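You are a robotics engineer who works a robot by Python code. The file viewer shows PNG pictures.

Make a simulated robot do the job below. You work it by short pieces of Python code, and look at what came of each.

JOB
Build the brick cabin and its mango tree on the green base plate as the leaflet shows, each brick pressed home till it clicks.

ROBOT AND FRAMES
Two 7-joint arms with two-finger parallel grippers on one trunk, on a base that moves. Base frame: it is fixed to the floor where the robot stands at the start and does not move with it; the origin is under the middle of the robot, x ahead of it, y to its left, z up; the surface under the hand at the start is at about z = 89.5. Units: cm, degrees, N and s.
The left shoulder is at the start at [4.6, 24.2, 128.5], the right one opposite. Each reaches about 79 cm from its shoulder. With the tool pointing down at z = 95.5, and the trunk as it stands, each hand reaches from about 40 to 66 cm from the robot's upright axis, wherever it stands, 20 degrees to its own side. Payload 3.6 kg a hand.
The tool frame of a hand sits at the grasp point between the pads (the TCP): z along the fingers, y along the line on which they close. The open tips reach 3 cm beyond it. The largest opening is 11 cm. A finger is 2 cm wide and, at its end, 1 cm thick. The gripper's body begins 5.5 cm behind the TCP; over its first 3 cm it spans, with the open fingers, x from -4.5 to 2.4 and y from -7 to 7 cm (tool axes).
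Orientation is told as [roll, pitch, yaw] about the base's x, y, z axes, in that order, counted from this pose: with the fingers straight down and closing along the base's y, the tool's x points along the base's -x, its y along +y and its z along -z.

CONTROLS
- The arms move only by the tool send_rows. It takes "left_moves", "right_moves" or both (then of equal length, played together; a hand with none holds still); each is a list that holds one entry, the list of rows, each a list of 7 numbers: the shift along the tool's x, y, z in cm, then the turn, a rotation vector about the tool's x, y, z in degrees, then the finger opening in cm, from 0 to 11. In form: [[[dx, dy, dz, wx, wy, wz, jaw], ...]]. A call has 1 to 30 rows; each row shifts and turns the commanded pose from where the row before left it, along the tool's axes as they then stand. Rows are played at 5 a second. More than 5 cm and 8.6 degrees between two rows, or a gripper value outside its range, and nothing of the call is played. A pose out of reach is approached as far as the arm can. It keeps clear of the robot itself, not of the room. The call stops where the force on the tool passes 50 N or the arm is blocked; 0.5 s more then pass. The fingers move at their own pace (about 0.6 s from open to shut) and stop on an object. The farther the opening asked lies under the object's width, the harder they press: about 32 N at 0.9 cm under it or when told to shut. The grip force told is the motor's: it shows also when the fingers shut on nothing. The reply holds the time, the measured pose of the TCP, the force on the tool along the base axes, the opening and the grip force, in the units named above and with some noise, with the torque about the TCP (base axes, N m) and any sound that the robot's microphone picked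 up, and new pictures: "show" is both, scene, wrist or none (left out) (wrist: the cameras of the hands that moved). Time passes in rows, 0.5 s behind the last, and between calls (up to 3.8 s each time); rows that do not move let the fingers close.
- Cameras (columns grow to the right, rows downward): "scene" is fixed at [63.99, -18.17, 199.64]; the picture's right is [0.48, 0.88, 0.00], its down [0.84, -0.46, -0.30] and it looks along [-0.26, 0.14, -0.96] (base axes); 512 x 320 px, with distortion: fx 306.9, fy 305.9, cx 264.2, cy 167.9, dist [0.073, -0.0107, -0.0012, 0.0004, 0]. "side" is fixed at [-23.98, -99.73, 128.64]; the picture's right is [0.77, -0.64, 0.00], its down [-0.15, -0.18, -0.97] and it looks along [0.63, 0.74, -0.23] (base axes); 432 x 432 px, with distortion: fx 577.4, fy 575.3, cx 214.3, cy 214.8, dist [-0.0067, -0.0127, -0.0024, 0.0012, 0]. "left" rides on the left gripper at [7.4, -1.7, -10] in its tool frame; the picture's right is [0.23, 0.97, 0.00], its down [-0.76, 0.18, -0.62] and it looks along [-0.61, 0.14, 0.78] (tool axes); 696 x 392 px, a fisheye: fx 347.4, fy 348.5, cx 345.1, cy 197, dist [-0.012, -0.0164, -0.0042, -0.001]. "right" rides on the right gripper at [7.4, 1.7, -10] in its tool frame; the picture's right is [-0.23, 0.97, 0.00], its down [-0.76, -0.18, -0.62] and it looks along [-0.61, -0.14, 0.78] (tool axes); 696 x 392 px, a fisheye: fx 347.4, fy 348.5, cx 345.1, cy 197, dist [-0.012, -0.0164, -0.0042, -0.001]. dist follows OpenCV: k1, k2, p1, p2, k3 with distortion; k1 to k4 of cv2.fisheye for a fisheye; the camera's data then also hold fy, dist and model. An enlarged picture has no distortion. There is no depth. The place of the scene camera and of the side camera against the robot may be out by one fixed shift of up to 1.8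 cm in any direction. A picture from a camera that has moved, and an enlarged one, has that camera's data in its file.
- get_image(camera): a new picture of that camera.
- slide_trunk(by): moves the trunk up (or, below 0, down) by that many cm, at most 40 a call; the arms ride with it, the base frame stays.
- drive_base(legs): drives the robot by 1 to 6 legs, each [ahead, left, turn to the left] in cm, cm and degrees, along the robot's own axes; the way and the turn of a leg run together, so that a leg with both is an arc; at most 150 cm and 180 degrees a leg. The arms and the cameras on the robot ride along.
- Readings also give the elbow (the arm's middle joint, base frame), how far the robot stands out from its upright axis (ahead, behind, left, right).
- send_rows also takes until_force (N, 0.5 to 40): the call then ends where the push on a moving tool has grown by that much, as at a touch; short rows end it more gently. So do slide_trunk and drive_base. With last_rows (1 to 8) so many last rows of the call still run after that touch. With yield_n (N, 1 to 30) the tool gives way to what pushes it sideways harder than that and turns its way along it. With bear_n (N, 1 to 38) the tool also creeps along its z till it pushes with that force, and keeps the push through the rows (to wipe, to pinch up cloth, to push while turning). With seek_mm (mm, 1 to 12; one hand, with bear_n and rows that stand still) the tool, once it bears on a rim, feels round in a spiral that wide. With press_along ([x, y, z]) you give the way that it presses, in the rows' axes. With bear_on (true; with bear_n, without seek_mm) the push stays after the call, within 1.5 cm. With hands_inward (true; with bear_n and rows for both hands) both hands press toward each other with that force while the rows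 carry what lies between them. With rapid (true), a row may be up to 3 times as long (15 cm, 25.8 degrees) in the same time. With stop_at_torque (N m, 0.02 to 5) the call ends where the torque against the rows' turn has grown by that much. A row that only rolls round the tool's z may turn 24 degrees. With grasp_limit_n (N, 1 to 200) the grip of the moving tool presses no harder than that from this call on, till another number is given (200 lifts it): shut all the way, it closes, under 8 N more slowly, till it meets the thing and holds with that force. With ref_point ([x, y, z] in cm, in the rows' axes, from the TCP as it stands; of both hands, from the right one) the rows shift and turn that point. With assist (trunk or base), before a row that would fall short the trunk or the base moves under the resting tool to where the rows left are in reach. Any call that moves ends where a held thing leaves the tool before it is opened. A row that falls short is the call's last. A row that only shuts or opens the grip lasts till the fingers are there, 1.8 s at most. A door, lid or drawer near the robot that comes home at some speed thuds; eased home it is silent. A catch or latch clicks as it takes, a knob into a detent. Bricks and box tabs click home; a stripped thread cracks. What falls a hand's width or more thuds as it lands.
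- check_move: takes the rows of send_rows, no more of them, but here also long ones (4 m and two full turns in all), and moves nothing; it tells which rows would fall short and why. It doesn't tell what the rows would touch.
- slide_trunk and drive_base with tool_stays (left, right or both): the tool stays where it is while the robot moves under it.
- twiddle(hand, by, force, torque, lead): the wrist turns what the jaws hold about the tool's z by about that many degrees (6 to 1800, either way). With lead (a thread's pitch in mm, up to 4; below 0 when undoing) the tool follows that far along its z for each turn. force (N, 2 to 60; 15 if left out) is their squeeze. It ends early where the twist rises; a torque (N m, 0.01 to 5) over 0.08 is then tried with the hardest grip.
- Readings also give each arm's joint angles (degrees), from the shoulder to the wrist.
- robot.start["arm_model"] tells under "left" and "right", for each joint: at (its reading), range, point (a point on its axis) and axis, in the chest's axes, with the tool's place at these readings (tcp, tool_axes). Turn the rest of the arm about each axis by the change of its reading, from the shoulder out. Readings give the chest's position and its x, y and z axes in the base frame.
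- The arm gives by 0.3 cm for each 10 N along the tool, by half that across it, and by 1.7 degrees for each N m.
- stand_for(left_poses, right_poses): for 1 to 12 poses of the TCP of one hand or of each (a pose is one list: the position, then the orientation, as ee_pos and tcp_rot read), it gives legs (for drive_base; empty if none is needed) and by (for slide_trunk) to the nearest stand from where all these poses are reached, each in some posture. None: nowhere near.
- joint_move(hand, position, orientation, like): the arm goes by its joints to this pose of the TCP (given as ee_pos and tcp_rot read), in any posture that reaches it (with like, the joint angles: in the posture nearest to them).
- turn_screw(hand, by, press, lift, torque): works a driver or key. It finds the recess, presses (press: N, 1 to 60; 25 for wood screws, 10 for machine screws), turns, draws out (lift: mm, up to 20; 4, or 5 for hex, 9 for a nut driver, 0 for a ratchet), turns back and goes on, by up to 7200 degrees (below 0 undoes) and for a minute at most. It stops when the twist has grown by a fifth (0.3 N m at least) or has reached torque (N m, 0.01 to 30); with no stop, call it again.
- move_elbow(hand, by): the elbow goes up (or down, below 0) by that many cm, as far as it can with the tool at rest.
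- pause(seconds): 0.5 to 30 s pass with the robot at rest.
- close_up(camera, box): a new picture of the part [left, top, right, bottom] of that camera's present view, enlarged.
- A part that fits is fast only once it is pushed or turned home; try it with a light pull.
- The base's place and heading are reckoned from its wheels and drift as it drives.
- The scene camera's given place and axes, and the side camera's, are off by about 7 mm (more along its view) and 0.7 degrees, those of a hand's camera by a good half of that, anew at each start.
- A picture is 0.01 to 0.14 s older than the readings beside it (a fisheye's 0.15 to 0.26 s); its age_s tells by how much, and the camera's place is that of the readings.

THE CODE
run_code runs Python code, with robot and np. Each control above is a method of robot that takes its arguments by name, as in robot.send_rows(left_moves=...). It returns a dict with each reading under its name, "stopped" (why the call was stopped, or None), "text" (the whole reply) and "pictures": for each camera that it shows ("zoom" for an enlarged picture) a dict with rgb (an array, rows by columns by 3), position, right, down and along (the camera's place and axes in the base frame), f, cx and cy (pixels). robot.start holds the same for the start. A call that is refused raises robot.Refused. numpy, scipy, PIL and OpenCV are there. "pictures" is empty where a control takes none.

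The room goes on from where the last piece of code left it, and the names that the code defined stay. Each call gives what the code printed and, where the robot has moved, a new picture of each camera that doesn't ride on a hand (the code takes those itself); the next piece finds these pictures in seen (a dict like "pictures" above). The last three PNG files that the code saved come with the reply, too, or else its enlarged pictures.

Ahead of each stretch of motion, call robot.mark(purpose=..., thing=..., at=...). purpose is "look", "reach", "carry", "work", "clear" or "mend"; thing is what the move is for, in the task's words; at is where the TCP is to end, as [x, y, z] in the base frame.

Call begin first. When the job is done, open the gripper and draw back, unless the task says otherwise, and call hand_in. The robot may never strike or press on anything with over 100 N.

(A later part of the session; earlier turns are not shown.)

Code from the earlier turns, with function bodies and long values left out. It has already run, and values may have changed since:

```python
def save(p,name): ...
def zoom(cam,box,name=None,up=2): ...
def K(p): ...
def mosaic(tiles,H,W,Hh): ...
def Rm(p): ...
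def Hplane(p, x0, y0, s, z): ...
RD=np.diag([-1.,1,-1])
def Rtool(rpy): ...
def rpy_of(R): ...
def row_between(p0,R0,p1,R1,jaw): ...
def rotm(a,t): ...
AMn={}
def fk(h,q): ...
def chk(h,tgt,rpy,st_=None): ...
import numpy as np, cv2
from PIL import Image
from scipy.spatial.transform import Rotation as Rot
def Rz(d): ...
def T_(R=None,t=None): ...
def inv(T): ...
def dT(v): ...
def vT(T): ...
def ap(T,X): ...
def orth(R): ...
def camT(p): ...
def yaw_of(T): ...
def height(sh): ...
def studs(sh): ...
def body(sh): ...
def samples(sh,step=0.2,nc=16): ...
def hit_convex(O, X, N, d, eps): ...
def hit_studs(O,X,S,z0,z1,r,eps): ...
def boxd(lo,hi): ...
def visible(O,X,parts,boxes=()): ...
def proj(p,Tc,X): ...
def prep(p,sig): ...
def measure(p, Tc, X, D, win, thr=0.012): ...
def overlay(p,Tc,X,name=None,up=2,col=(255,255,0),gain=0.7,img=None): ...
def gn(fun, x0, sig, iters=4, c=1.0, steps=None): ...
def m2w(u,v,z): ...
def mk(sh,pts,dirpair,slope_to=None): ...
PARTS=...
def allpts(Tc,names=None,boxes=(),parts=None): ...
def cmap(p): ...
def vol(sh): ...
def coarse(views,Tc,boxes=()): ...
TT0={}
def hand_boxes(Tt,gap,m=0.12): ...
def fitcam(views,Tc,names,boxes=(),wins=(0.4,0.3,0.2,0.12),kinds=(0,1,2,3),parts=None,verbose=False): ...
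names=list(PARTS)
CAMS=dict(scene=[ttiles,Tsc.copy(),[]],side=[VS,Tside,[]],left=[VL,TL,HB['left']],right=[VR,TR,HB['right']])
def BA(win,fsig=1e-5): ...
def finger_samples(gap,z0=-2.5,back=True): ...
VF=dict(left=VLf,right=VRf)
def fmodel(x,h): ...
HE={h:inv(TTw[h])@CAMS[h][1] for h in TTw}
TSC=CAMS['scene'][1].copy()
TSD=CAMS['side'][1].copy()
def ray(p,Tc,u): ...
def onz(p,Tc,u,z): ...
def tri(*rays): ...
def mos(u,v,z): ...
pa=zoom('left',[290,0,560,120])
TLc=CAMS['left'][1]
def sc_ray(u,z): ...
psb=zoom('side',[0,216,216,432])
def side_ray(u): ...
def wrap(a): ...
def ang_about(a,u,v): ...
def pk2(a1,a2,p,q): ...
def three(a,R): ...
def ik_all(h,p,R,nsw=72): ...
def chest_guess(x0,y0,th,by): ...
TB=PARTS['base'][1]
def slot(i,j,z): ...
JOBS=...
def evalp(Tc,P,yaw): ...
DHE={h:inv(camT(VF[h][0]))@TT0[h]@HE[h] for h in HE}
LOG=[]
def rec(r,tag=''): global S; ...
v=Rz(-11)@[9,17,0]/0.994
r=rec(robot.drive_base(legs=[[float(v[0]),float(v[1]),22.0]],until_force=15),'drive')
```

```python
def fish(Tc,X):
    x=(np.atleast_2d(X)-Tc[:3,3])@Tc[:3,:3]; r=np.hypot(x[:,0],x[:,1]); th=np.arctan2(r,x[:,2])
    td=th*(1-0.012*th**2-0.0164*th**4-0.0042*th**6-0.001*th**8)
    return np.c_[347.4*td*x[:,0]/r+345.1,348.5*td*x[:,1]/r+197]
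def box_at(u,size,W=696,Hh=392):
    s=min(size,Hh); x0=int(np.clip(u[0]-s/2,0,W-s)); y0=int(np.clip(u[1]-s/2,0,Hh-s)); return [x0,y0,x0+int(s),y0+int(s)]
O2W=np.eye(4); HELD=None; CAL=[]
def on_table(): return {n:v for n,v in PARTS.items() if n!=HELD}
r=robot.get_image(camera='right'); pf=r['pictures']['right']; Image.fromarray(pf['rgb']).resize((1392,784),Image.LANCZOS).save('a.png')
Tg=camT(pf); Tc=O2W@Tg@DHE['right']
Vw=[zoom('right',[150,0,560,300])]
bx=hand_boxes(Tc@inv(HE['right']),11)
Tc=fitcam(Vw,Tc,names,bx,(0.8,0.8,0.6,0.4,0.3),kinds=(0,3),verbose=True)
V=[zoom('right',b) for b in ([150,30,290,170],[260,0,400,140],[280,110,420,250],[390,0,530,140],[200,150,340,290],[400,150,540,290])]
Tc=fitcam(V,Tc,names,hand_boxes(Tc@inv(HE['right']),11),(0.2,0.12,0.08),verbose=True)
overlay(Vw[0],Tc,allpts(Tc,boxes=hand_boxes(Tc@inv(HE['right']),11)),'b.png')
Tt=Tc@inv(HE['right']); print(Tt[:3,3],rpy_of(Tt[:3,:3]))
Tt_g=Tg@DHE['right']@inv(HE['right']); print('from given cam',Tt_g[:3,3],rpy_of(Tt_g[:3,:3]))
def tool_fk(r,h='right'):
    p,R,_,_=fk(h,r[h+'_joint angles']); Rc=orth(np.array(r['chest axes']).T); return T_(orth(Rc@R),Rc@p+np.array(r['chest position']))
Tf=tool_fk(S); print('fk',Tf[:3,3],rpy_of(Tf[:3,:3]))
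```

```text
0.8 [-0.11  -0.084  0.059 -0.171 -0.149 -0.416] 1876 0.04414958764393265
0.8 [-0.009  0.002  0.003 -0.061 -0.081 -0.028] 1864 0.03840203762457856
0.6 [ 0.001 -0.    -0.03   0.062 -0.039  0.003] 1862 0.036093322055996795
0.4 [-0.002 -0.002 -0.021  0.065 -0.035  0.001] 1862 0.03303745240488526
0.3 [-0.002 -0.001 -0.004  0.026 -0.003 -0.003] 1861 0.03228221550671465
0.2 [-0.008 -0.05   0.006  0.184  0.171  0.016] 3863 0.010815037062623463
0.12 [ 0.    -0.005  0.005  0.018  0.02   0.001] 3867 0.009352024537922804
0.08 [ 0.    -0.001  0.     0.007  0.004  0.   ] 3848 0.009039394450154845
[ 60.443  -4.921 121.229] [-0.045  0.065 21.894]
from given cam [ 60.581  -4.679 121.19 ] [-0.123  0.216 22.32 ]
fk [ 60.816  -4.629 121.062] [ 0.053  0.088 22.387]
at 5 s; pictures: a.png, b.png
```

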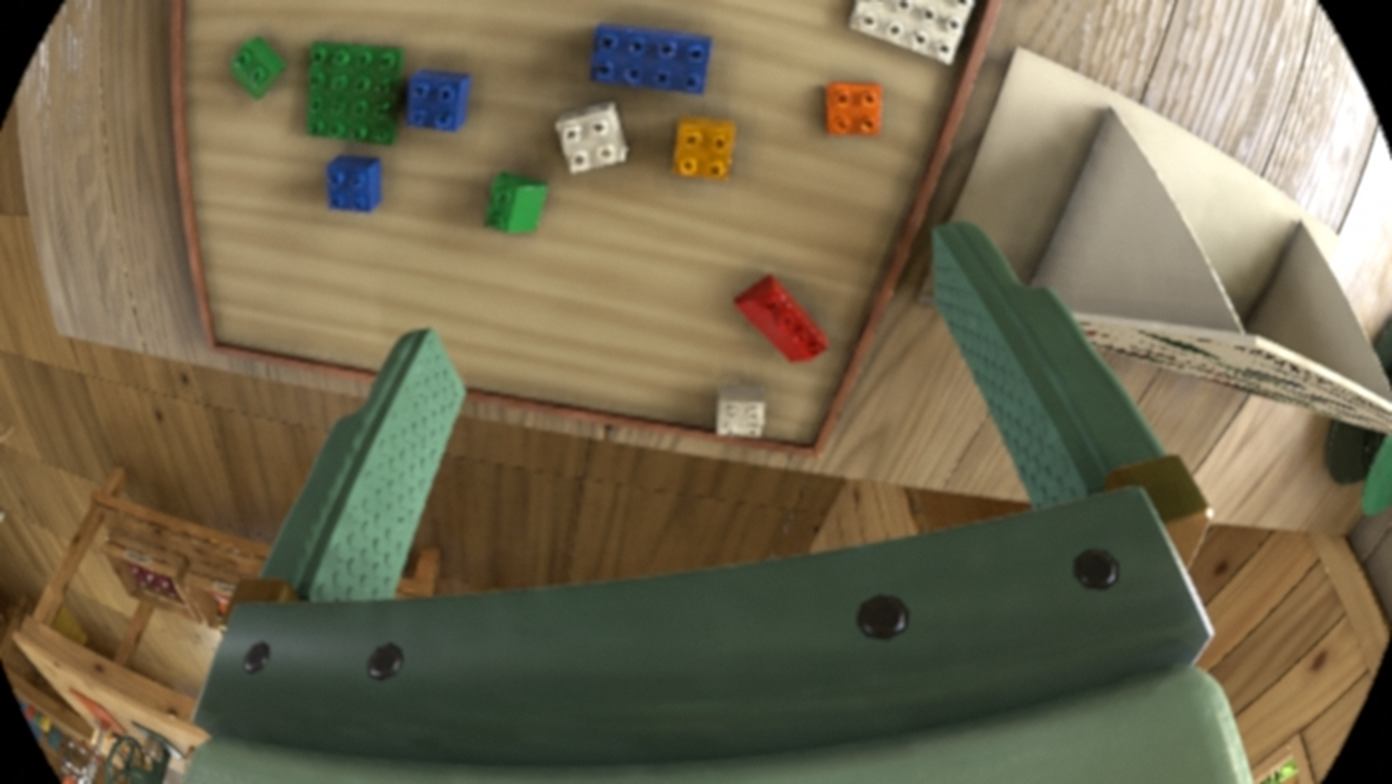

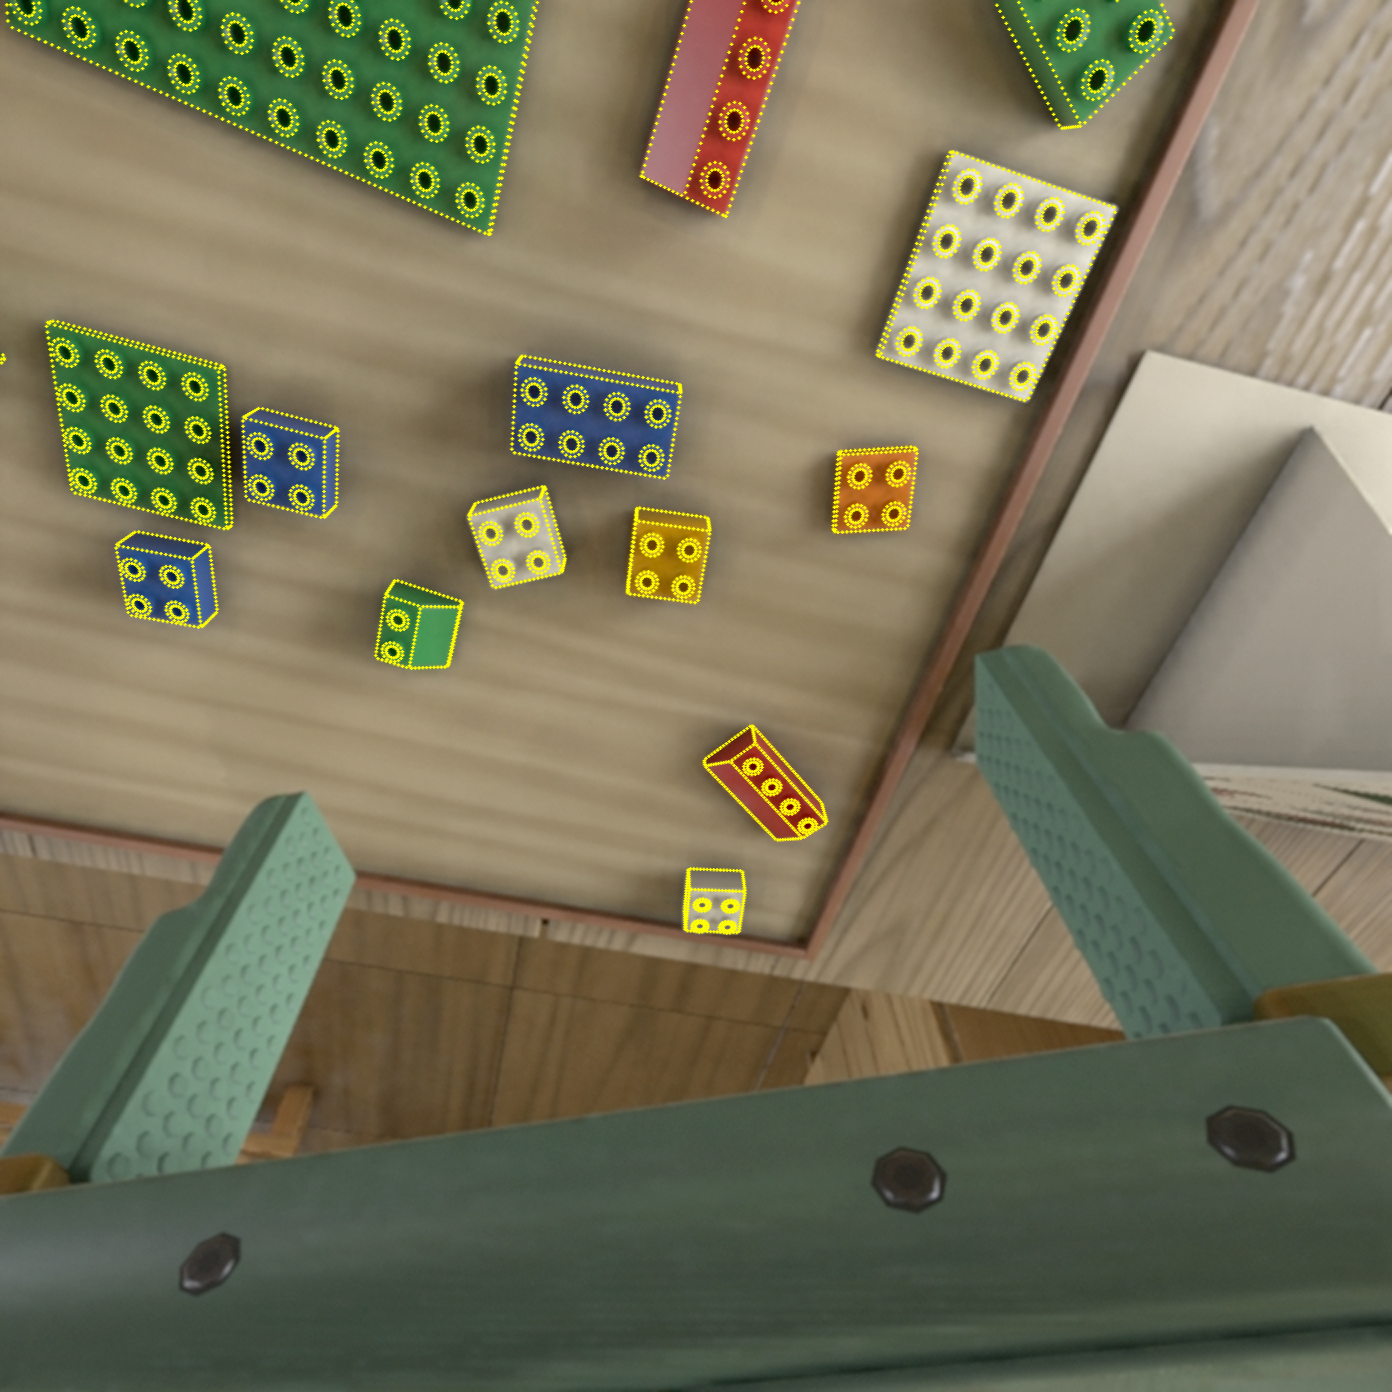

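```python
from scipy.spatial.transform import Slerp
TW=Tt.copy(); O2W=Tt@inv(T_(Rtool(S['right_tcp_rot']),S['right_ee_pos'])); O2W=T_(Rz(-0.45),[0,0,0]); O2W[:3,3]=Tt[:3,3]-O2W[:3,:3]@np.array([60.7,-4.68,121.11])
JAW=11.0; GRIP=None
def yawT(T): return rpy_of(T[:3,:3])[2]
def pose(p,yaw): return T_(Rtool([0,0,yaw]),np.array(p,float))
def unw(y): return (y+100)%360-100     # tool yaw in (-100,260)
def arc(T0,T1,up0,up1,h0=None,h1=None,vmax=4.0,wmax=7.8,v0=0.5,v1=0.25,acc=0.9):
    p0,p1=T0[:3,3],T1[:3,3]; ez=np.array([0,0,1.]); a=p0+up0*ez; b=p1+up1*ez
    L=np.linalg.norm((b-a)[:2]); top=max(a[2],b[2])+min(4.0,0.25*L+0.5)
    h0=top-a[2] if h0 is None else h0; h1=top-b[2] if h1 is None else h1
    t=np.linspace(0,1,200)[:,None]; B=(1-t)**3*a+3*(1-t)**2*t*(a+h0*ez)+3*(1-t)*t*t*(b+h1*ez)+t**3*b
    P=np.vstack([np.linspace(p0,a,30)[:-1],B,np.linspace(b,p1,30)[1:]]); t=t[:,0]
    f=np.r_[np.zeros(29),t*t*(3-2*t),np.ones(29)]
    y0,y1=unw(yawT(T0)),unw(yawT(T1)); dl=np.linalg.norm(np.diff(P,axis=0),axis=1); s=np.r_[0,np.cumsum(dl)]; sm=(s[1:]+s[:-1])/2
    v=np.minimum(vmax,np.minimum(np.sqrt(v0**2+2*acc*sm),np.sqrt(v1**2+2*acc*0.6*(s[-1]-sm))))
    dt=np.maximum(dl/v,np.abs(np.diff(f)*(y1-y0))/wmax)+1e-9; tt=np.r_[0,np.cumsum(dt)]; N=int(np.ceil(tt[-1]))
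    e0=Rot.from_matrix(Rtool([0,0,y0]).T@T0[:3,:3]).as_rotvec(); e1=Rot.from_matrix(Rtool([0,0,y1]).T@T1[:3,:3]).as_rotvec(); out=[]
    for k in range(1,N+1):
        u=tt[-1]*k/N; p=[np.interp(u,tt,P[:,c]) for c in range(3)]; g=np.interp(u,tt,f)
        out.append(T_(Rtool([0,0,y0+g*(y1-y0)])@Rot.from_rotvec(e0*(1-g)+e1*g).as_matrix(),p))
    return out
def rows_of(T0,path,jaws):
    if np.isscalar(jaws): jaws=[jaws]*len(path)
    rows=[]
    for T,j in zip(path,jaws): rows.append([round(v,4) for v in row_between(T0[:3,3],T0[:3,:3],T[:3,3],T[:3,:3],j)]); T0=T
    return rows
def boxpts(lo,hi,st=0.4):
    g=np.stack(np.meshgrid(*[np.linspace(a,b,max(2,int((b-a)/st)+1)) for a,b in zip(lo,hi)],indexing='ij'),-1).reshape(-1,3)
    return g[(np.isclose(g,lo)|np.isclose(g,hi)).any(1)]
def hand_pts(gap):
    P=[]
    for s in (1,-1):
        for z0,z1,th in ((0.4,3,1.05),(-5.5,0.4,1.55)):
            y=sorted([s*gap/2,s*(gap/2+th)]); P.append(boxpts([-1,y[0],z0],[1,y[1],z1],0.25))
    P+=[boxpts([-4.5,-7,-12],[2.4,7,-5.5],1),boxpts([4,-0.5,-13],[10,4,-8],1),boxpts([-5.5,-5.5,-25],[5.5,5.5,-12],1.5)]
    return np.vstack(P)
TTRAY=T_(Rz(-3.0),[32.895,-38.074,90.74])
FIX=[('rimN',TTRAY,[-0.8,-0.8,0],[0,51.1,1.0]),('rimR',TTRAY,[0,-0.8,0],[55,0,1.0]),('rimL',TTRAY,[0,50.3,0],[55,51.1,1.0]),('rimF',TTRAY,[52.3,0,0],[53.1,51,1.0]),
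     ('leaflet',T_(Rz(-2.5)@Rot.from_euler('y',-30.5,degrees=True).as_matrix(),[74,14,90.5]),[-0.5,0,0],[0.5,46,30]),('rib',T_(),[56.5,22,89],[70,60,112])]
def bdist(X,T,lo,hi):
    x=ap(inv(T),X); d=np.maximum(np.array(lo)-x,x-np.array(hi)); return (np.linalg.norm(np.maximum(d,0),axis=1)+np.minimum(d.max(1),0)).min()
def clearance(path,jaws,skip=(),held=True):
    if np.isscalar(jaws): jaws=[jaws]*len(path)
    obs=[(n,T,[-sh[0]*.8,-sh[1]*.8,0],[sh[0]*.8,sh[1]*.8,height(sh)+0.03]) for n,(sh,T) in on_table().items() if n not in skip]
    obs+=[(n,T,[-sh[0]*.8+.33,-sh[1]*.8+.33,0],[sh[0]*.8-.33,sh[1]*.8-.33 if sh[2]!='s' else -.33,height(sh)+0.46]) for n,(sh,T) in on_table().items() if n not in skip]+FIX
    out=[]
    for T,j in zip(path,jaws):
        P=hand_pts(j)
        if HELD and held:
            sh=PARTS[HELD][0]; P=np.vstack([P,ap(GRIP,boxpts([-sh[0]*.8,-sh[1]*.8,0],[sh[0]*.8,sh[1]*.8,height(sh)],0.25))])
        X=ap(T,P); out.append(min((round(float(bdist(X,*o[1:])),2),o[0]) for o in obs))
    return out
def go(path,jaws,tag='',**kw):
    global TW,JAW
    rows=rows_of(TW,path,jaws); r=None
    assert len(rows)<=30,len(rows)
    r=rec(robot.send_rows(right_moves=[rows],**kw),tag); TW=path[-1].copy(); JAW=rows[-1][6]; return r
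def brief(r):
    keep=[l for l in r['text'].split('\n') if not l.startswith(('left_','stands','chest axes','robot x','trunk travel'))]; print(' | '.join(keep))
def check(path,jaws): print(robot.check_move(right_moves=[rows_of(TW,path,jaws)])['text'])
ZF=90.74
def grasp_pose(n,yaw_hint,tip=None):
    sh,T=PARTS[n]; y=yaw_of(T); y=yaw_hint+((y-yaw_hint+45)%90-45)
    tip=(0.1 if sh[2]=='p' else 0.68) if tip is None else tip
    return pose([T[0,3],T[1,3],T[2,3]-0.017+tip+3],y)
Tg_=grasp_pose('whiteN',22); Th=Tg_.copy(); Th[2,3]+=2.6
path=arc(TW,Th,0,2,h0=-6,h1=6); jaws=[max(4.6,11-1.2*(k+1)) for k in range(len(path))]
print(len(path),clearance(path+[Tg_],jaws+[4.6])); check(path+[Tg_],jaws+[4.6]); print(np.array(rows_of(TW,path,jaws)))
```

```text
12 [(13.66, 'leaflet'), (14.09, 'leaflet'), (13.63, 'leaflet'), (13.77, 'leaflet'), (13.74, 'blue4A'), (10.66, 'blue4A'), (7.98, 'whiteN'), (5.72, 'whiteN'), (3.92, 'whiteN'), (2.57, 'whiteN'), (1.74, 'whiteN'), (1.38, 'whiteN'), (0.7, 'whiteN')]
every row is in reach
[[-0.021 -0.041  0.874 -0.    -0.     0.     9.8  ]
 [-0.122 -0.253  1.648 -0.002 -0.003  0.002  8.6  ]
 [-0.3   -0.627  2.373 -0.004 -0.006  0.006  7.4  ]
 [-0.507 -1.062  3.054 -0.007 -0.011  0.01   6.2  ]
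 [-0.638 -1.339  3.427 -0.009 -0.013  0.013  5.   ]
 [-0.571 -1.199  3.085 -0.008 -0.012  0.011  4.6  ]
 [-0.445 -0.936  2.686 -0.006 -0.009  0.009  4.6  ]
 [-0.298 -0.627  2.295 -0.004 -0.006  0.006  4.6  ]
 [-0.145 -0.306  1.887 -0.002 -0.003  0.003  4.6  ]
 [-0.02  -0.042  1.437 -0.    -0.     0.     4.6  ]
 [ 0.     0.     0.959  0.     0.     0.     4.6  ]
 [ 0.     0.     0.48   0.     0.     0.     4.6  ]]
at 5 s; pictures: scene, side
```

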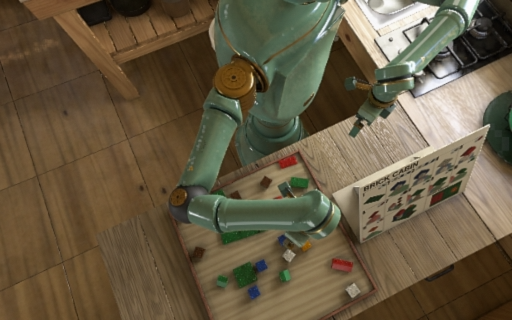

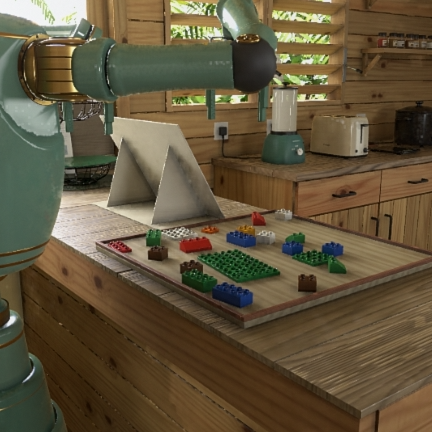

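```python
def views_around(Tc,X,sizes=(150,330)):
    u=fish(Tc,X)[0]; return [zoom('right',box_at(u,s)) for s in sizes]
def held_parts(Tt_):
    P=dict(on_table())
    if HELD: P[HELD]=[PARTS[HELD][0],Tt_@GRIP]
    return P
def locate(use=None,gap=None,wins=(0.35,0.25,0.15,0.1,0.06),V=None,show='a.png',Tguess=None,focus=None):
    global TV,VV
    gap=S['right_finger_gap'] if gap is None else gap
    Tt_=TW if Tguess is None else Tguess; Tc=Tt_@HE['right']
    V=V or views_around(Tc,ap(Tt_,np.array([0,0,4.0])) if focus is None else focus); VV=V
    use=use or list(on_table())
    for w in wins:
        Tt_=Tc@inv(HE['right']); Tc=fitcam(V,Tc,use,hand_boxes(Tt_,gap+0.18),(w,),kinds=(0,3) if w>0.2 else (0,1,2,3),parts=held_parts(Tt_))
    TV=Tc@inv(HE['right'])
    if show: draw(V,TV,gap,show)
    return TV
def draw(V,Tt_,gap,name):
    Tc=Tt_@HE['right']; P=held_parts(Tt_); X=allpts(Tc,boxes=hand_boxes(Tt_,gap+0.18),parts=P)
    Image.fromarray(np.hstack([overlay(p,Tc,X[::2],up=1.25) for p in V])).save(name)
def desc(T): return np.r_[T[:3,3],rpy_of(T[:3,:3])].round(3)
def report():
    Tr=O2W@T_(Rtool(S['right_tcp_rot']),S['right_ee_pos']); print('cmd',desc(TW),'\nseen',desc(TV),'\nread',desc(Tr)); CAL.append((TW.copy(),TV.copy(),Tr,dict(LOG[-1][1])))
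robot.mark(purpose='reach',thing='white 2x2 brick',at=Tg_[:3,3].round(1).tolist())
r=go(path,jaws,'hover whiteN'); brief(r); locate(); report()
```

```text
clock: 7.7 | right_ee_pos: [66.02, -9.37, 96.86] | right_tcp_rot: [0.0, -0.1, 22.3] | right_force: [0.0, 1.3, 0.0] | right_moment: [-0.02, 0.05, 0.0] | right_finger_gap: 4.63 | right_grip_force: 0.0 | right_joint angles: [54.8, 72.4, -63.7, 94.0, 106.4, -94.7, 48.6] | right_elbow: [43.08, -25.96, 121.73] | right joints allow a turn about the tool's z of: [120.0, -220.0] | chest position: [11.95, 18.21, 128.59]
cmd [65.675 -9.762 97.024  0.     0.    21.832] 
seen [65.601 -9.782 97.009  0.132  0.077 21.891] 
read [65.726 -9.653 96.979  0.    -0.1   21.85 ]
at 8 s; pictures: scene, side, a.png
```

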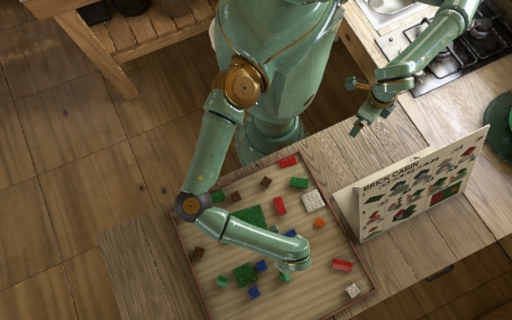

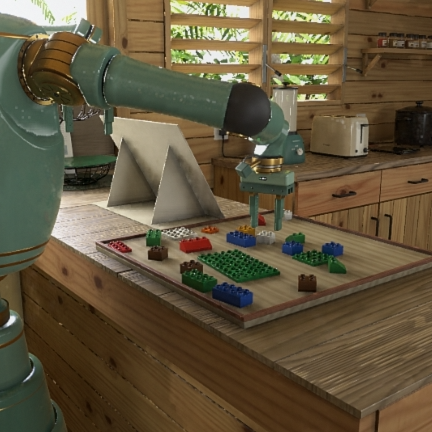

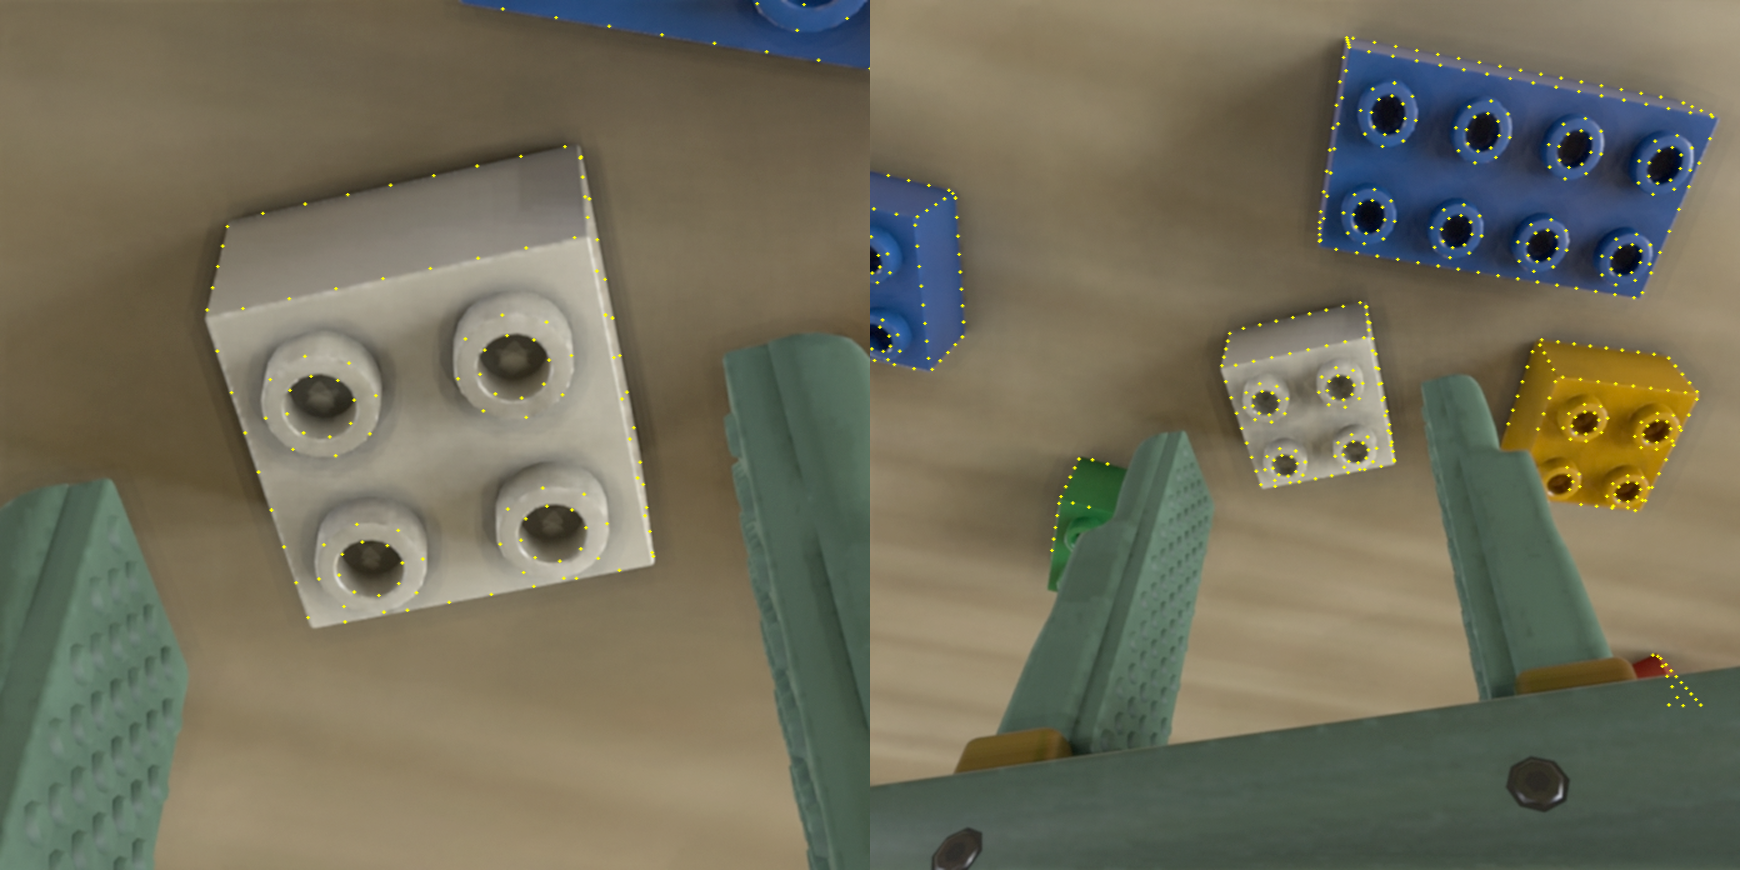

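```python
def adopt(tilt=False):
    global TW
    if tilt: TW=TV.copy()
    else: TW=T_(Rz(wrap(yawT(TV)-yawT(TW)))@TW[:3,:3],TV[:3,3])
def line(T0,T1,fr):
    rv=Rot.from_matrix(T0[:3,:3].T@T1[:3,:3]).as_rotvec()
    return [T_(T0[:3,:3]@Rot.from_rotvec(rv*f).as_matrix(),T0[:3,3]+f*(T1[:3,3]-T0[:3,3])) for f in fr]
def fit_part(n,Tp,V,Tt_,gap,wins=(0.3,0.2,0.12,0.08,0.05),sig=(.5,.5,.5,3,3,3),others=None):
    sh=PARTS[n][0]; X0,D0,k=samples(sh,0.1,24); Tc=Tt_@HE['right']; bx=hand_boxes(Tt_,gap+0.18,0.06)
    others=[v for m,v in on_table().items() if m!=n] if others is None else others; cen=T_(None,[0,0,height(sh)])
    for w in wins:
        s=np.isin(k,(0,3) if w>0.25 else (0,1,2,3))&visible(Tc[:3,3],ap(Tp,X0),others+[[sh,Tp]],bx); X=X0[s]; D=D0[s]
        M=[(p,)+measure(p,Tc,ap(Tp,X),D@Tp[:3,:3].T,w) for p in V]
        def fun(x):
            T=Tp@cen@dT(x)@inv(cen)
            return np.concatenate([((proj(p,Tc,ap(T,X[i]))[0]-m)*nn).sum(1)*15/p['f']/0.02 for p,i,m,nn,ww in M]),np.concatenate([m[4] for m in M])
        x,C,r=gn(fun,np.zeros(6),np.array(sig,float),iters=2,c=w/0.06); Tp=Tp@cen@dT(x)@inv(cen)
    return Tp,np.median(np.abs(r))*0.02,len(r)
def gdesc(Gp):
    Rr=RD.T@Gp[:3,:3]; return np.r_[Gp[:3,3],Rot.from_matrix(Rr).as_euler('xyz',degrees=True)].round(3)
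def look_held(show='a.png'):
    global GRIP
    gap=S['right_finger_gap']; locate(show=None)
    Tp,e,nn=fit_part(HELD,TV@GRIP,VV,TV,gap); GRIP=inv(TV)@Tp; print('grip',gdesc(GRIP),'res',round(e,4),nn)
    if show: draw(VV,TV,gap,show)
def took(n):
    global HELD,GRIP
    HELD=n; GRIP=inv(TW)@PARTS[n][1]
adopt()
path=line(TW,Tg_,[.3,.65,.9,1,1,1,1]); r=go(path,[4.6]*4+[2.2]*3,'grasp whiteN'); brief(r); took('whiteN'); look_held(); report()
```

```text
clock: 9.8 | right_ee_pos: [65.84, -9.25, 94.45] | right_tcp_rot: [0.1, -0.1, 22.3] | right_force: [0.5, 0.4, 0.6] | right_mean force: [-0.21, 0.09, -0.02] | right_moment: [-0.01, 0.04, 0.01] | right_finger_gap: 3.07 | right_grip_force: 27.1 | right_joint angles: [52.4, 70.5, -64.2, 91.5, 103.3, -90.9, 46.6] | right_elbow: [43.4, -25.66, 120.96] | right joints allow a turn about the tool's z of: [120.0, -220.0] | chest position: [11.94, 18.21, 128.59]
grip [  0.019   0.02    3.669   0.277   0.093 -90.055] res 0.0078 707
cmd [65.675 -9.762 94.424  0.     0.    21.832] 
seen [65.657 -9.651 94.46   0.004 -0.106 21.841] 
read [65.547 -9.531 94.569  0.1   -0.1   21.85 ]
at 10 s; pictures: scene, side, a.png
```

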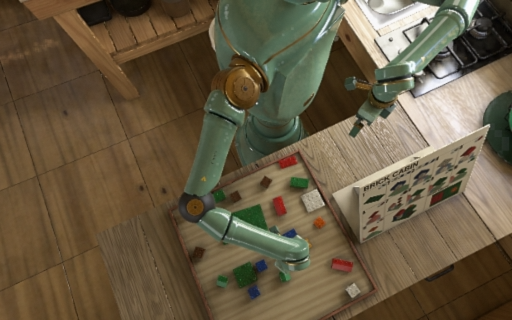

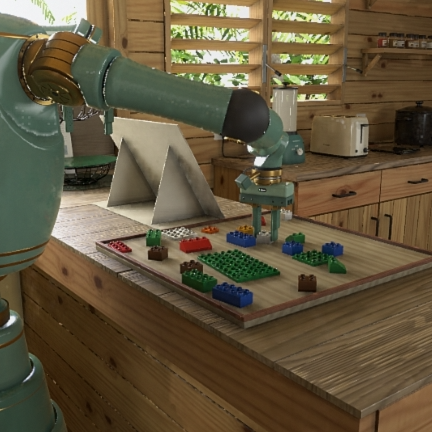

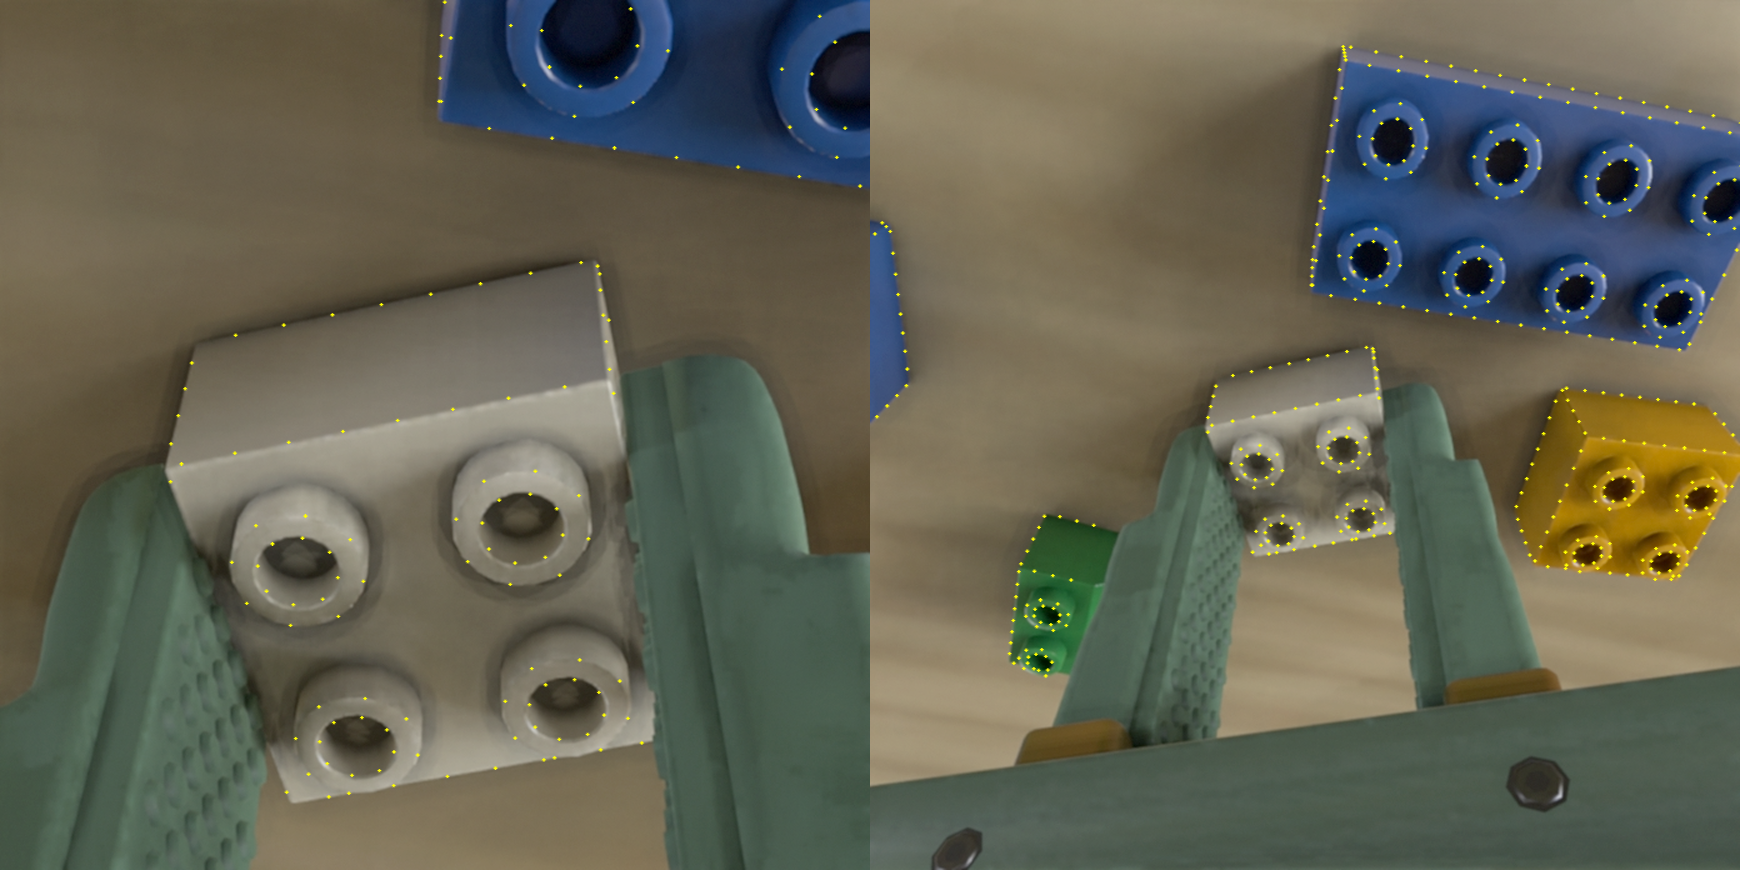

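```python
ASM={'base':np.eye(4)}
def local_T(i,j,z,k): return T_(Rz(90*k),[(i-5)*1.6,(j-3)*1.6,z])
def pick_k(i,j,z,yaw,ks=(0,1,2,3)):
    return min(ks,key=lambda k: abs(wrap(yawT(PARTS['base'][1]@local_T(i,j,z,k)@inv(GRIP))-yaw)))
def tool_for(TL_,dz=0,off=(0,0),level=False):
    T=PARTS['base'][1]@T_(None,[off[0],off[1],dz])@TL_@inv(GRIP)
    if level:
        b=ap(T,GRIP[:3,3]); R=Rtool([0,0,yawT(T)]); T=T_(R,b-R@GRIP[:3,3])
    return T
def err_local(TL_,Tt_=None):
    E=inv(PARTS['base'][1])@(TV if Tt_ is None else Tt_)@GRIP
    return np.r_[E[:3,3]-TL_[:3,3],Rot.from_matrix(E[:3,:3]@TL_[:3,:3].T).as_rotvec(degrees=True)].round(3)
adopt()
TGT=local_T(3,2,.64,pick_k(3,2,.64,-11))
Th=tool_for(TGT,0.85,level=True)
path=arc(TW,Th,3.2,2.0); print(len(path),desc(Th),clearance(path,3.1)); check(path,2.0)
```

```text
12 [ 48.015 -15.071  95.92    0.      0.    -10.988] [(1.48, 'blue4A'), (1.64, 'blue4A'), (2.58, 'blue4A'), (3.59, 'blue4A'), (4.09, 'blue4A'), (5.13, 'blue4A'), (4.99, 'base'), (4.34, 'base'), (3.27, 'base'), (1.88, 'base'), (0.9, 'base'), (0.42, 'base')]
every row is in reach
at 10 s; pictures: scene, side
```

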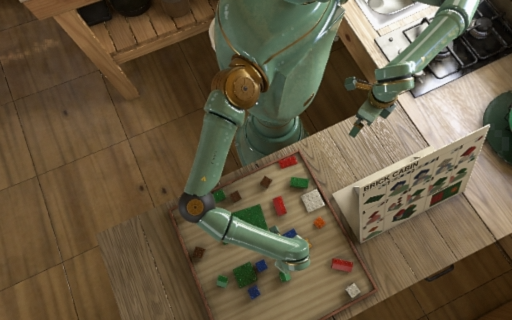

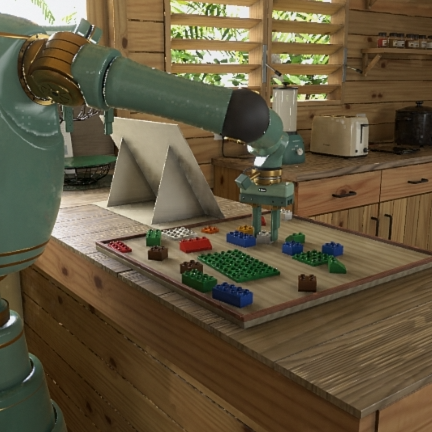

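```python
def draw(V,Tt_,gap,name):
    Tc=Tt_@HE['right']; P=held_parts(Tt_); X=allpts(Tc,boxes=hand_boxes(Tt_,gap+0.18),parts=P)
    Image.fromarray(np.hstack([overlay(p,Tc,X[::2],up=0.9) for p in V])).save(name)
def look_place(show='a.png'):
    global GRIP
    gap=S['right_finger_gap']; locate(show=None,use=list(ASM))
    Tp,e,nn=fit_part(HELD,TV@GRIP,VV,TV,gap); GRIP=inv(TV)@Tp; print('grip',gdesc(GRIP),'res',round(e,4),nn,' err(i,j,z,rx,ry,rz)',err_local(TGT))
    if show: draw(VV,TV,gap,show)
robot.mark(purpose='carry',thing='white 2x2 brick',at=tool_for(TGT)[:3,3].round(1).tolist())
r=go(path,2.0,'carry whiteN'); brief(r); look_place(); report()
```

```text
clock: 12.6 | right_ee_pos: [48.39, -14.9, 95.85] | right_tcp_rot: [0.0, 0.0, -10.3] | right_force: [0.3, 0.2, -0.3] | right_moment: [0.02, -0.01, 0.02] | right_finger_gap: 3.07 | right_grip_force: 26.8 | right_joint angles: [43.0, 101.8, -76.3, 128.9, 90.4, -65.5, 84.3] | right_elbow: [33.08, -32.65, 131.68] | right joints allow a turn about the tool's z of: [80.0, -250.0] | chest position: [11.94, 18.2, 128.59]
grip [  0.034   0.025   3.648   0.181   0.115 -90.174] res 0.0083 708  err(i,j,z,rx,ry,rz) [  1.029   0.181   2.718 -13.528   8.891   1.49 ]
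cmd [ 48.015 -15.071  95.92    0.      0.    -10.988] 
seen [ 48.757 -16.817  97.609   9.169  13.503  -8.253] 
read [ 48.053 -15.044  95.969   0.      0.    -10.75 ]
at 13 s; pictures: scene, side, a.png
```

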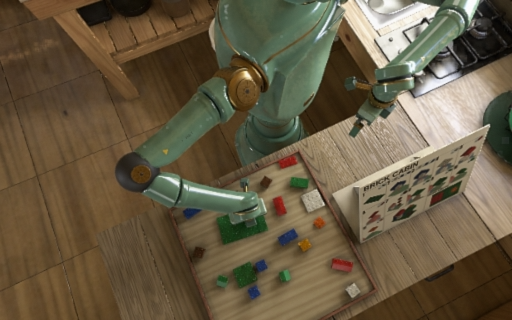

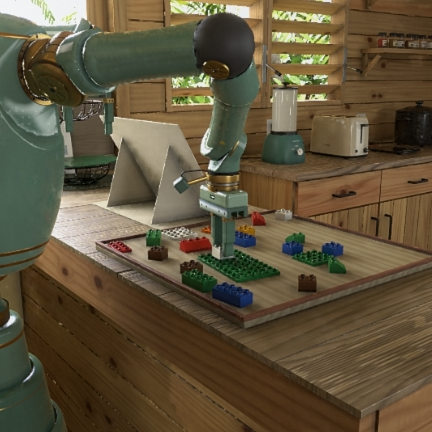

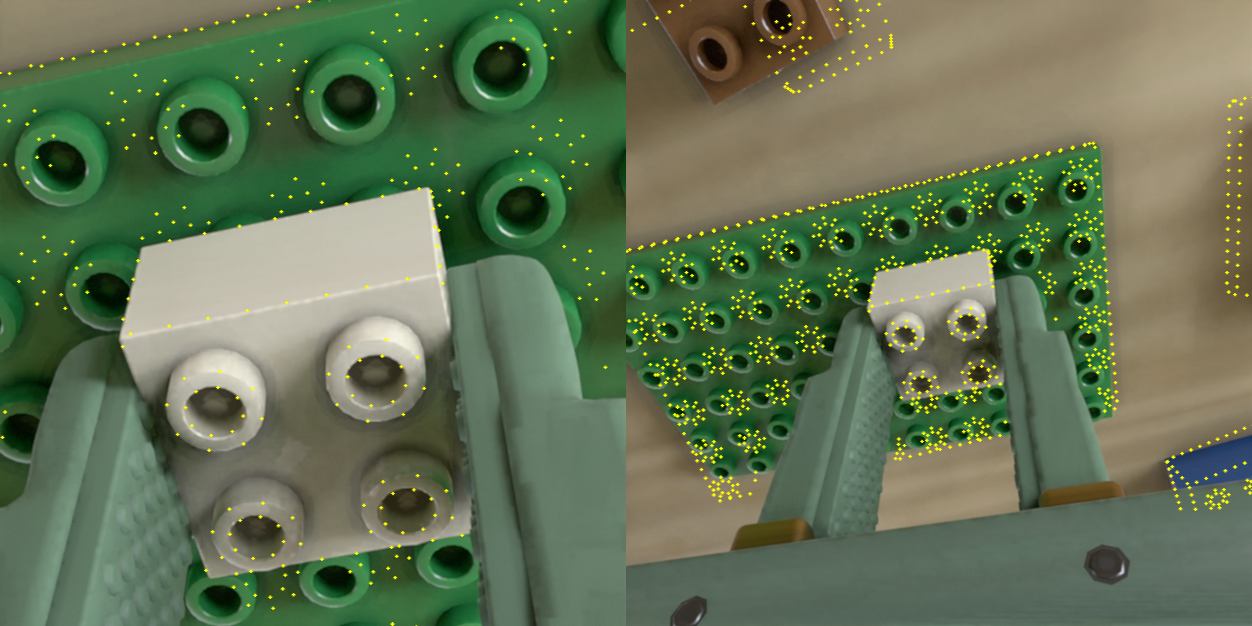

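```python
CAL.pop()
def edge_score(V,Tc,X,D,shifts,sig_cm=0.035):
    sc=np.zeros(len(shifts))
    for p in V:
        u,z=proj(p,Tc,X); h,w=p['rgb'].shape[:2]; ins=(z>1)&(u[:,0]>20)&(u[:,0]<w-20)&(u[:,1]>20)&(u[:,1]<h-20)
        if ins.sum()<10: continue
        Xi=X[ins]; t=proj(p,Tc,Xi+0.01*D[ins])[0]-u[ins]; t/=np.linalg.norm(t,axis=1)[:,None]+1e-12; n=np.c_[-t[:,1],t[:,0]]
        sg=max(0.8,sig_cm*p['f']/np.median(z[ins])); I=cv2.GaussianBlur(np.log(np.asarray(p['rgb']).astype(np.float32)+20),(0,0),sg)
        gx=cv2.Sobel(I,cv2.CV_32F,1,0)*sg/8; gy=cv2.Sobel(I,cv2.CV_32F,0,1)*sg/8
        for k,s in enumerate(shifts):
            q=np.round(proj(p,Tc,Xi-s)[0]).astype(int); a=np.clip(q[:,0],0,w-1); b=np.clip(q[:,1],0,h-1)
            sc[k]+=np.minimum(np.linalg.norm(gx[b,a]*n[:,:1]+gy[b,a]*n[:,1:],axis=1),0.15).sum()
    return sc
def model_pts(use,Tc,parts,bx):
    Xs=[];Ds=[]
    for n in use:
        sh,T=parts[n]; X,D,k=samples(sh); Xs.append(ap(T,X)); Ds.append(D@T[:3,:3].T)
    X=np.vstack(Xs);D=np.vstack(Ds); v=visible(Tc[:3,3],X,parts.values(),bx); return X[v],D[v]
def locate(use=None,gap=None,V=None,show='a.png',Tguess=None,focus=None,rng=0.48):
    global TV,VV,LOCQ
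    gap=S['right_finger_gap'] if gap is None else gap
    Tt_=TW if Tguess is None else Tguess; Tc=Tt_@HE['right']
    V=V or views_around(Tc,ap(Tt_,np.array([0,0,4.0])) if focus is None else focus); VV=V
    use=use or list(on_table())
    X,D=model_pts(use,Tc,held_parts(Tt_),hand_boxes(Tt_,gap+0.18))
    g=np.arange(-rng,rng+.01,0.06); sh_=np.array([[a,b,c] for a in g for b in g for c in (-.15,0,.15)])
    Tc=T_(None,sh_[edge_score(V,Tc,X,D,sh_).argmax()])@Tc
    for w,sr in ((0.12,1e-3),(0.1,0.02),(0.08,0.3),(0.06,0.3),(0.05,0.3)):
        Tt_=Tc@inv(HE['right']); X,D=model_pts(use,Tc,held_parts(Tt_),hand_boxes(Tt_,gap+0.18))
        M=[(p,)+measure(p,Tc,X,D,w) for p in V]; cen=T_(None,ap(Tt_,np.array([0,0,4.]))); Z=[proj(p,Tc,X[i])[1]/p['f']/0.02 for p,i,m,n,ww in M]
        def fun(x):
            T=cen@dT(x)@inv(cen)@Tc
            return np.concatenate([((proj(p,T,X[i])[0]-m)*n).sum(1)*z for (p,i,m,n,ww),z in zip(M,Z)]),np.concatenate([m[4] for m in M])
        x,C,r=gn(fun,np.zeros(6),np.r_[.3,.3,.3,sr,sr,max(sr,0.1)],iters=2,c=w/0.06); Tc=cen@dT(x)@inv(cen)@Tc
    TV=Tc@inv(HE['right']); LOCQ=(round(float(np.median(np.abs(r))*0.02),4),len(r)); print('locate res',LOCQ)
    if show: draw(V,TV,gap,show)
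    return TV
def fit_part(n,Tp,V,Tt_,gap,wins=(0.12,0.1,0.08,0.05,0.05),others=None,rng=0.24):
    sh=PARTS[n][0]; X0,D0,k=samples(sh,0.1,24); Tc=Tt_@HE['right']; bx=hand_boxes(Tt_,gap+0.18,0.06)
    others=[v for m,v in on_table().items() if m!=n] if others is None else others; cen=T_(None,[0,0,height(sh)])
    s=visible(Tc[:3,3],ap(Tp,X0),others+[[sh,Tp]],bx)
    g=np.arange(-rng,rng+.01,0.06); sh_=np.array([[a,b,c] for a in g for b in g for c in (-.12,0,.12)])
    Tp=T_(None,-sh_[edge_score(V,Tc,ap(Tp,X0[s]),D0[s]@Tp[:3,:3].T,sh_).argmax()])@Tp
    for it,w in enumerate(wins):
        s=visible(Tc[:3,3],ap(Tp,X0),others+[[sh,Tp]],bx); X=X0[s]; D=D0[s]
        M=[(p,)+measure(p,Tc,ap(Tp,X),D@Tp[:3,:3].T,w) for p in V]
        def fun(x):
            T=Tp@cen@dT(x)@inv(cen)
            return np.concatenate([((proj(p,Tc,ap(T,X[i]))[0]-m)*nn).sum(1)*15/p['f']/0.02 for p,i,m,nn,ww in M]),np.concatenate([m[4] for m in M])
        sr=0.1 if it==0 else 1.5
        x,C,r=gn(fun,np.zeros(6),np.array([.3,.3,.3,sr,sr,sr]),iters=2,c=w/0.06); Tp=Tp@cen@dT(x)@inv(cen)
    return Tp,np.median(np.abs(r))*0.02,len(r)
look_place(); report()
```

```text
locate res (0.0073, 1592)
grip [  0.034   0.025   3.647   0.191   0.116 -90.165] res 0.0082 708  err(i,j,z,rx,ry,rz) [0.091 0.004 0.994 0.119 0.259 0.108]
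cmd [ 48.015 -15.071  95.92    0.      0.    -10.988] 
seen [ 48.018 -15.178  96.042   0.143   0.071 -10.77 ] 
read [ 48.053 -15.044  95.969   0.      0.    -10.75 ]
at 13 s; pictures: a.png
```

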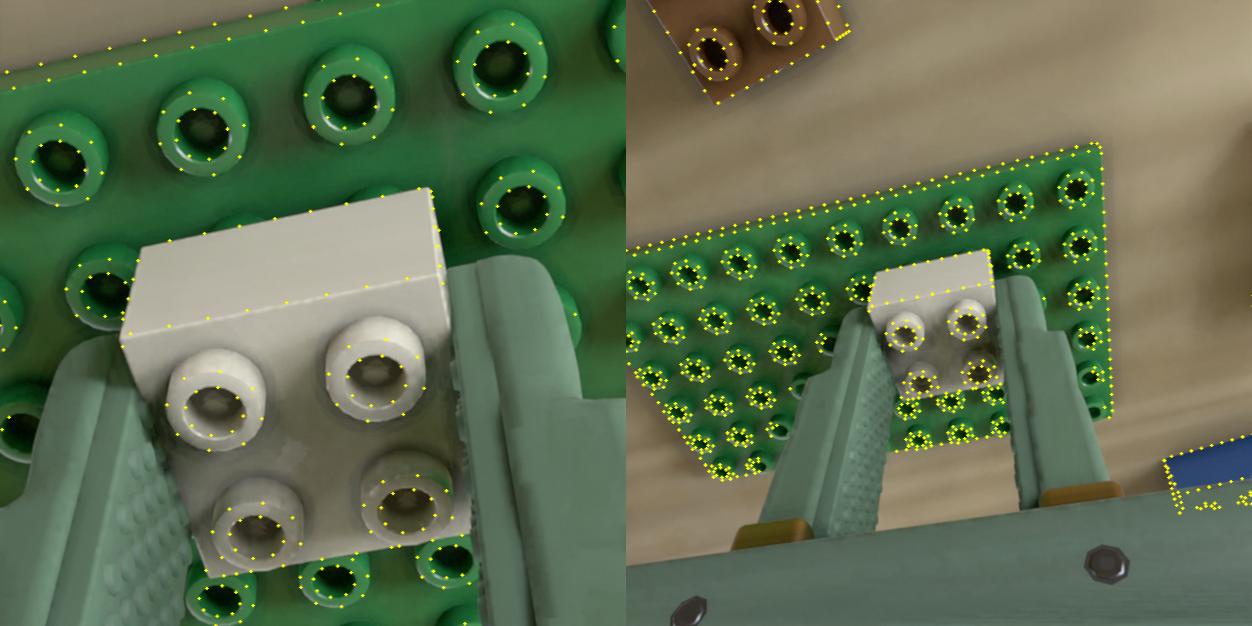

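```python
adopt()
robot.mark(purpose='work',thing='white 2x2 brick',at=tool_for(TGT)[:3,3].round(1).tolist())
path=[tool_for(TGT,dz,level=True) for dz in (0.7,0.52,0.38,0.25,0.12,0.0,-0.1)]
r=go(path,2.0,'touch whiteN',until_force=6); brief(r); print(r['stopped']); 
def sync():
    global TW
    Tr=O2W@T_(Rtool(S['right_tcp_rot']),S['right_ee_pos']); TW=TW.copy(); TW[2,3]=Tr[2,3]
sync(); look_place(); report()
```

```text
clock: 13.9 | right_ee_pos: [48.38, -14.83, 95.45] | right_tcp_rot: [0.1, 0.0, -10.7] | right_force: [0.3, -0.1, -0.4] | right_moment: [0.01, 0.01, 0.01] | right_finger_gap: 3.07 | right_grip_force: 27.0 | right_joint angles: [42.6, 101.1, -76.4, 128.6, 89.6, -65.2, 85.3] | right_elbow: [33.31, -32.76, 131.41] | right joints allow a turn about the tool's z of: [80.0, -250.0] | chest position: [11.93, 18.21, 128.59] | stopped in row 4 (right hand): the force on the tool changed by as much as was asked; the commanded pose now lies on the row's line, as far along as the tool got
stopped in row 4 (right hand): the force on the tool changed by as much as was asked; the commanded pose now lies on the row's line, as far along as the tool got
locate res (0.0067, 1520)
grip [  0.035   0.026   3.644   0.192   0.15  -90.116] res 0.0081 707  err(i,j,z,rx,ry,rz) [-0.018 -0.026  0.435  0.062  0.371 -0.069]
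cmd [ 48.029 -15.079  95.569   0.      0.    -10.879] 
seen [ 48.014 -15.073  95.479   0.221   0.13  -10.995] 
read [ 48.043 -14.974  95.569   0.1     0.    -11.15 ]
at 14 s; pictures: scene, side, a.png
```

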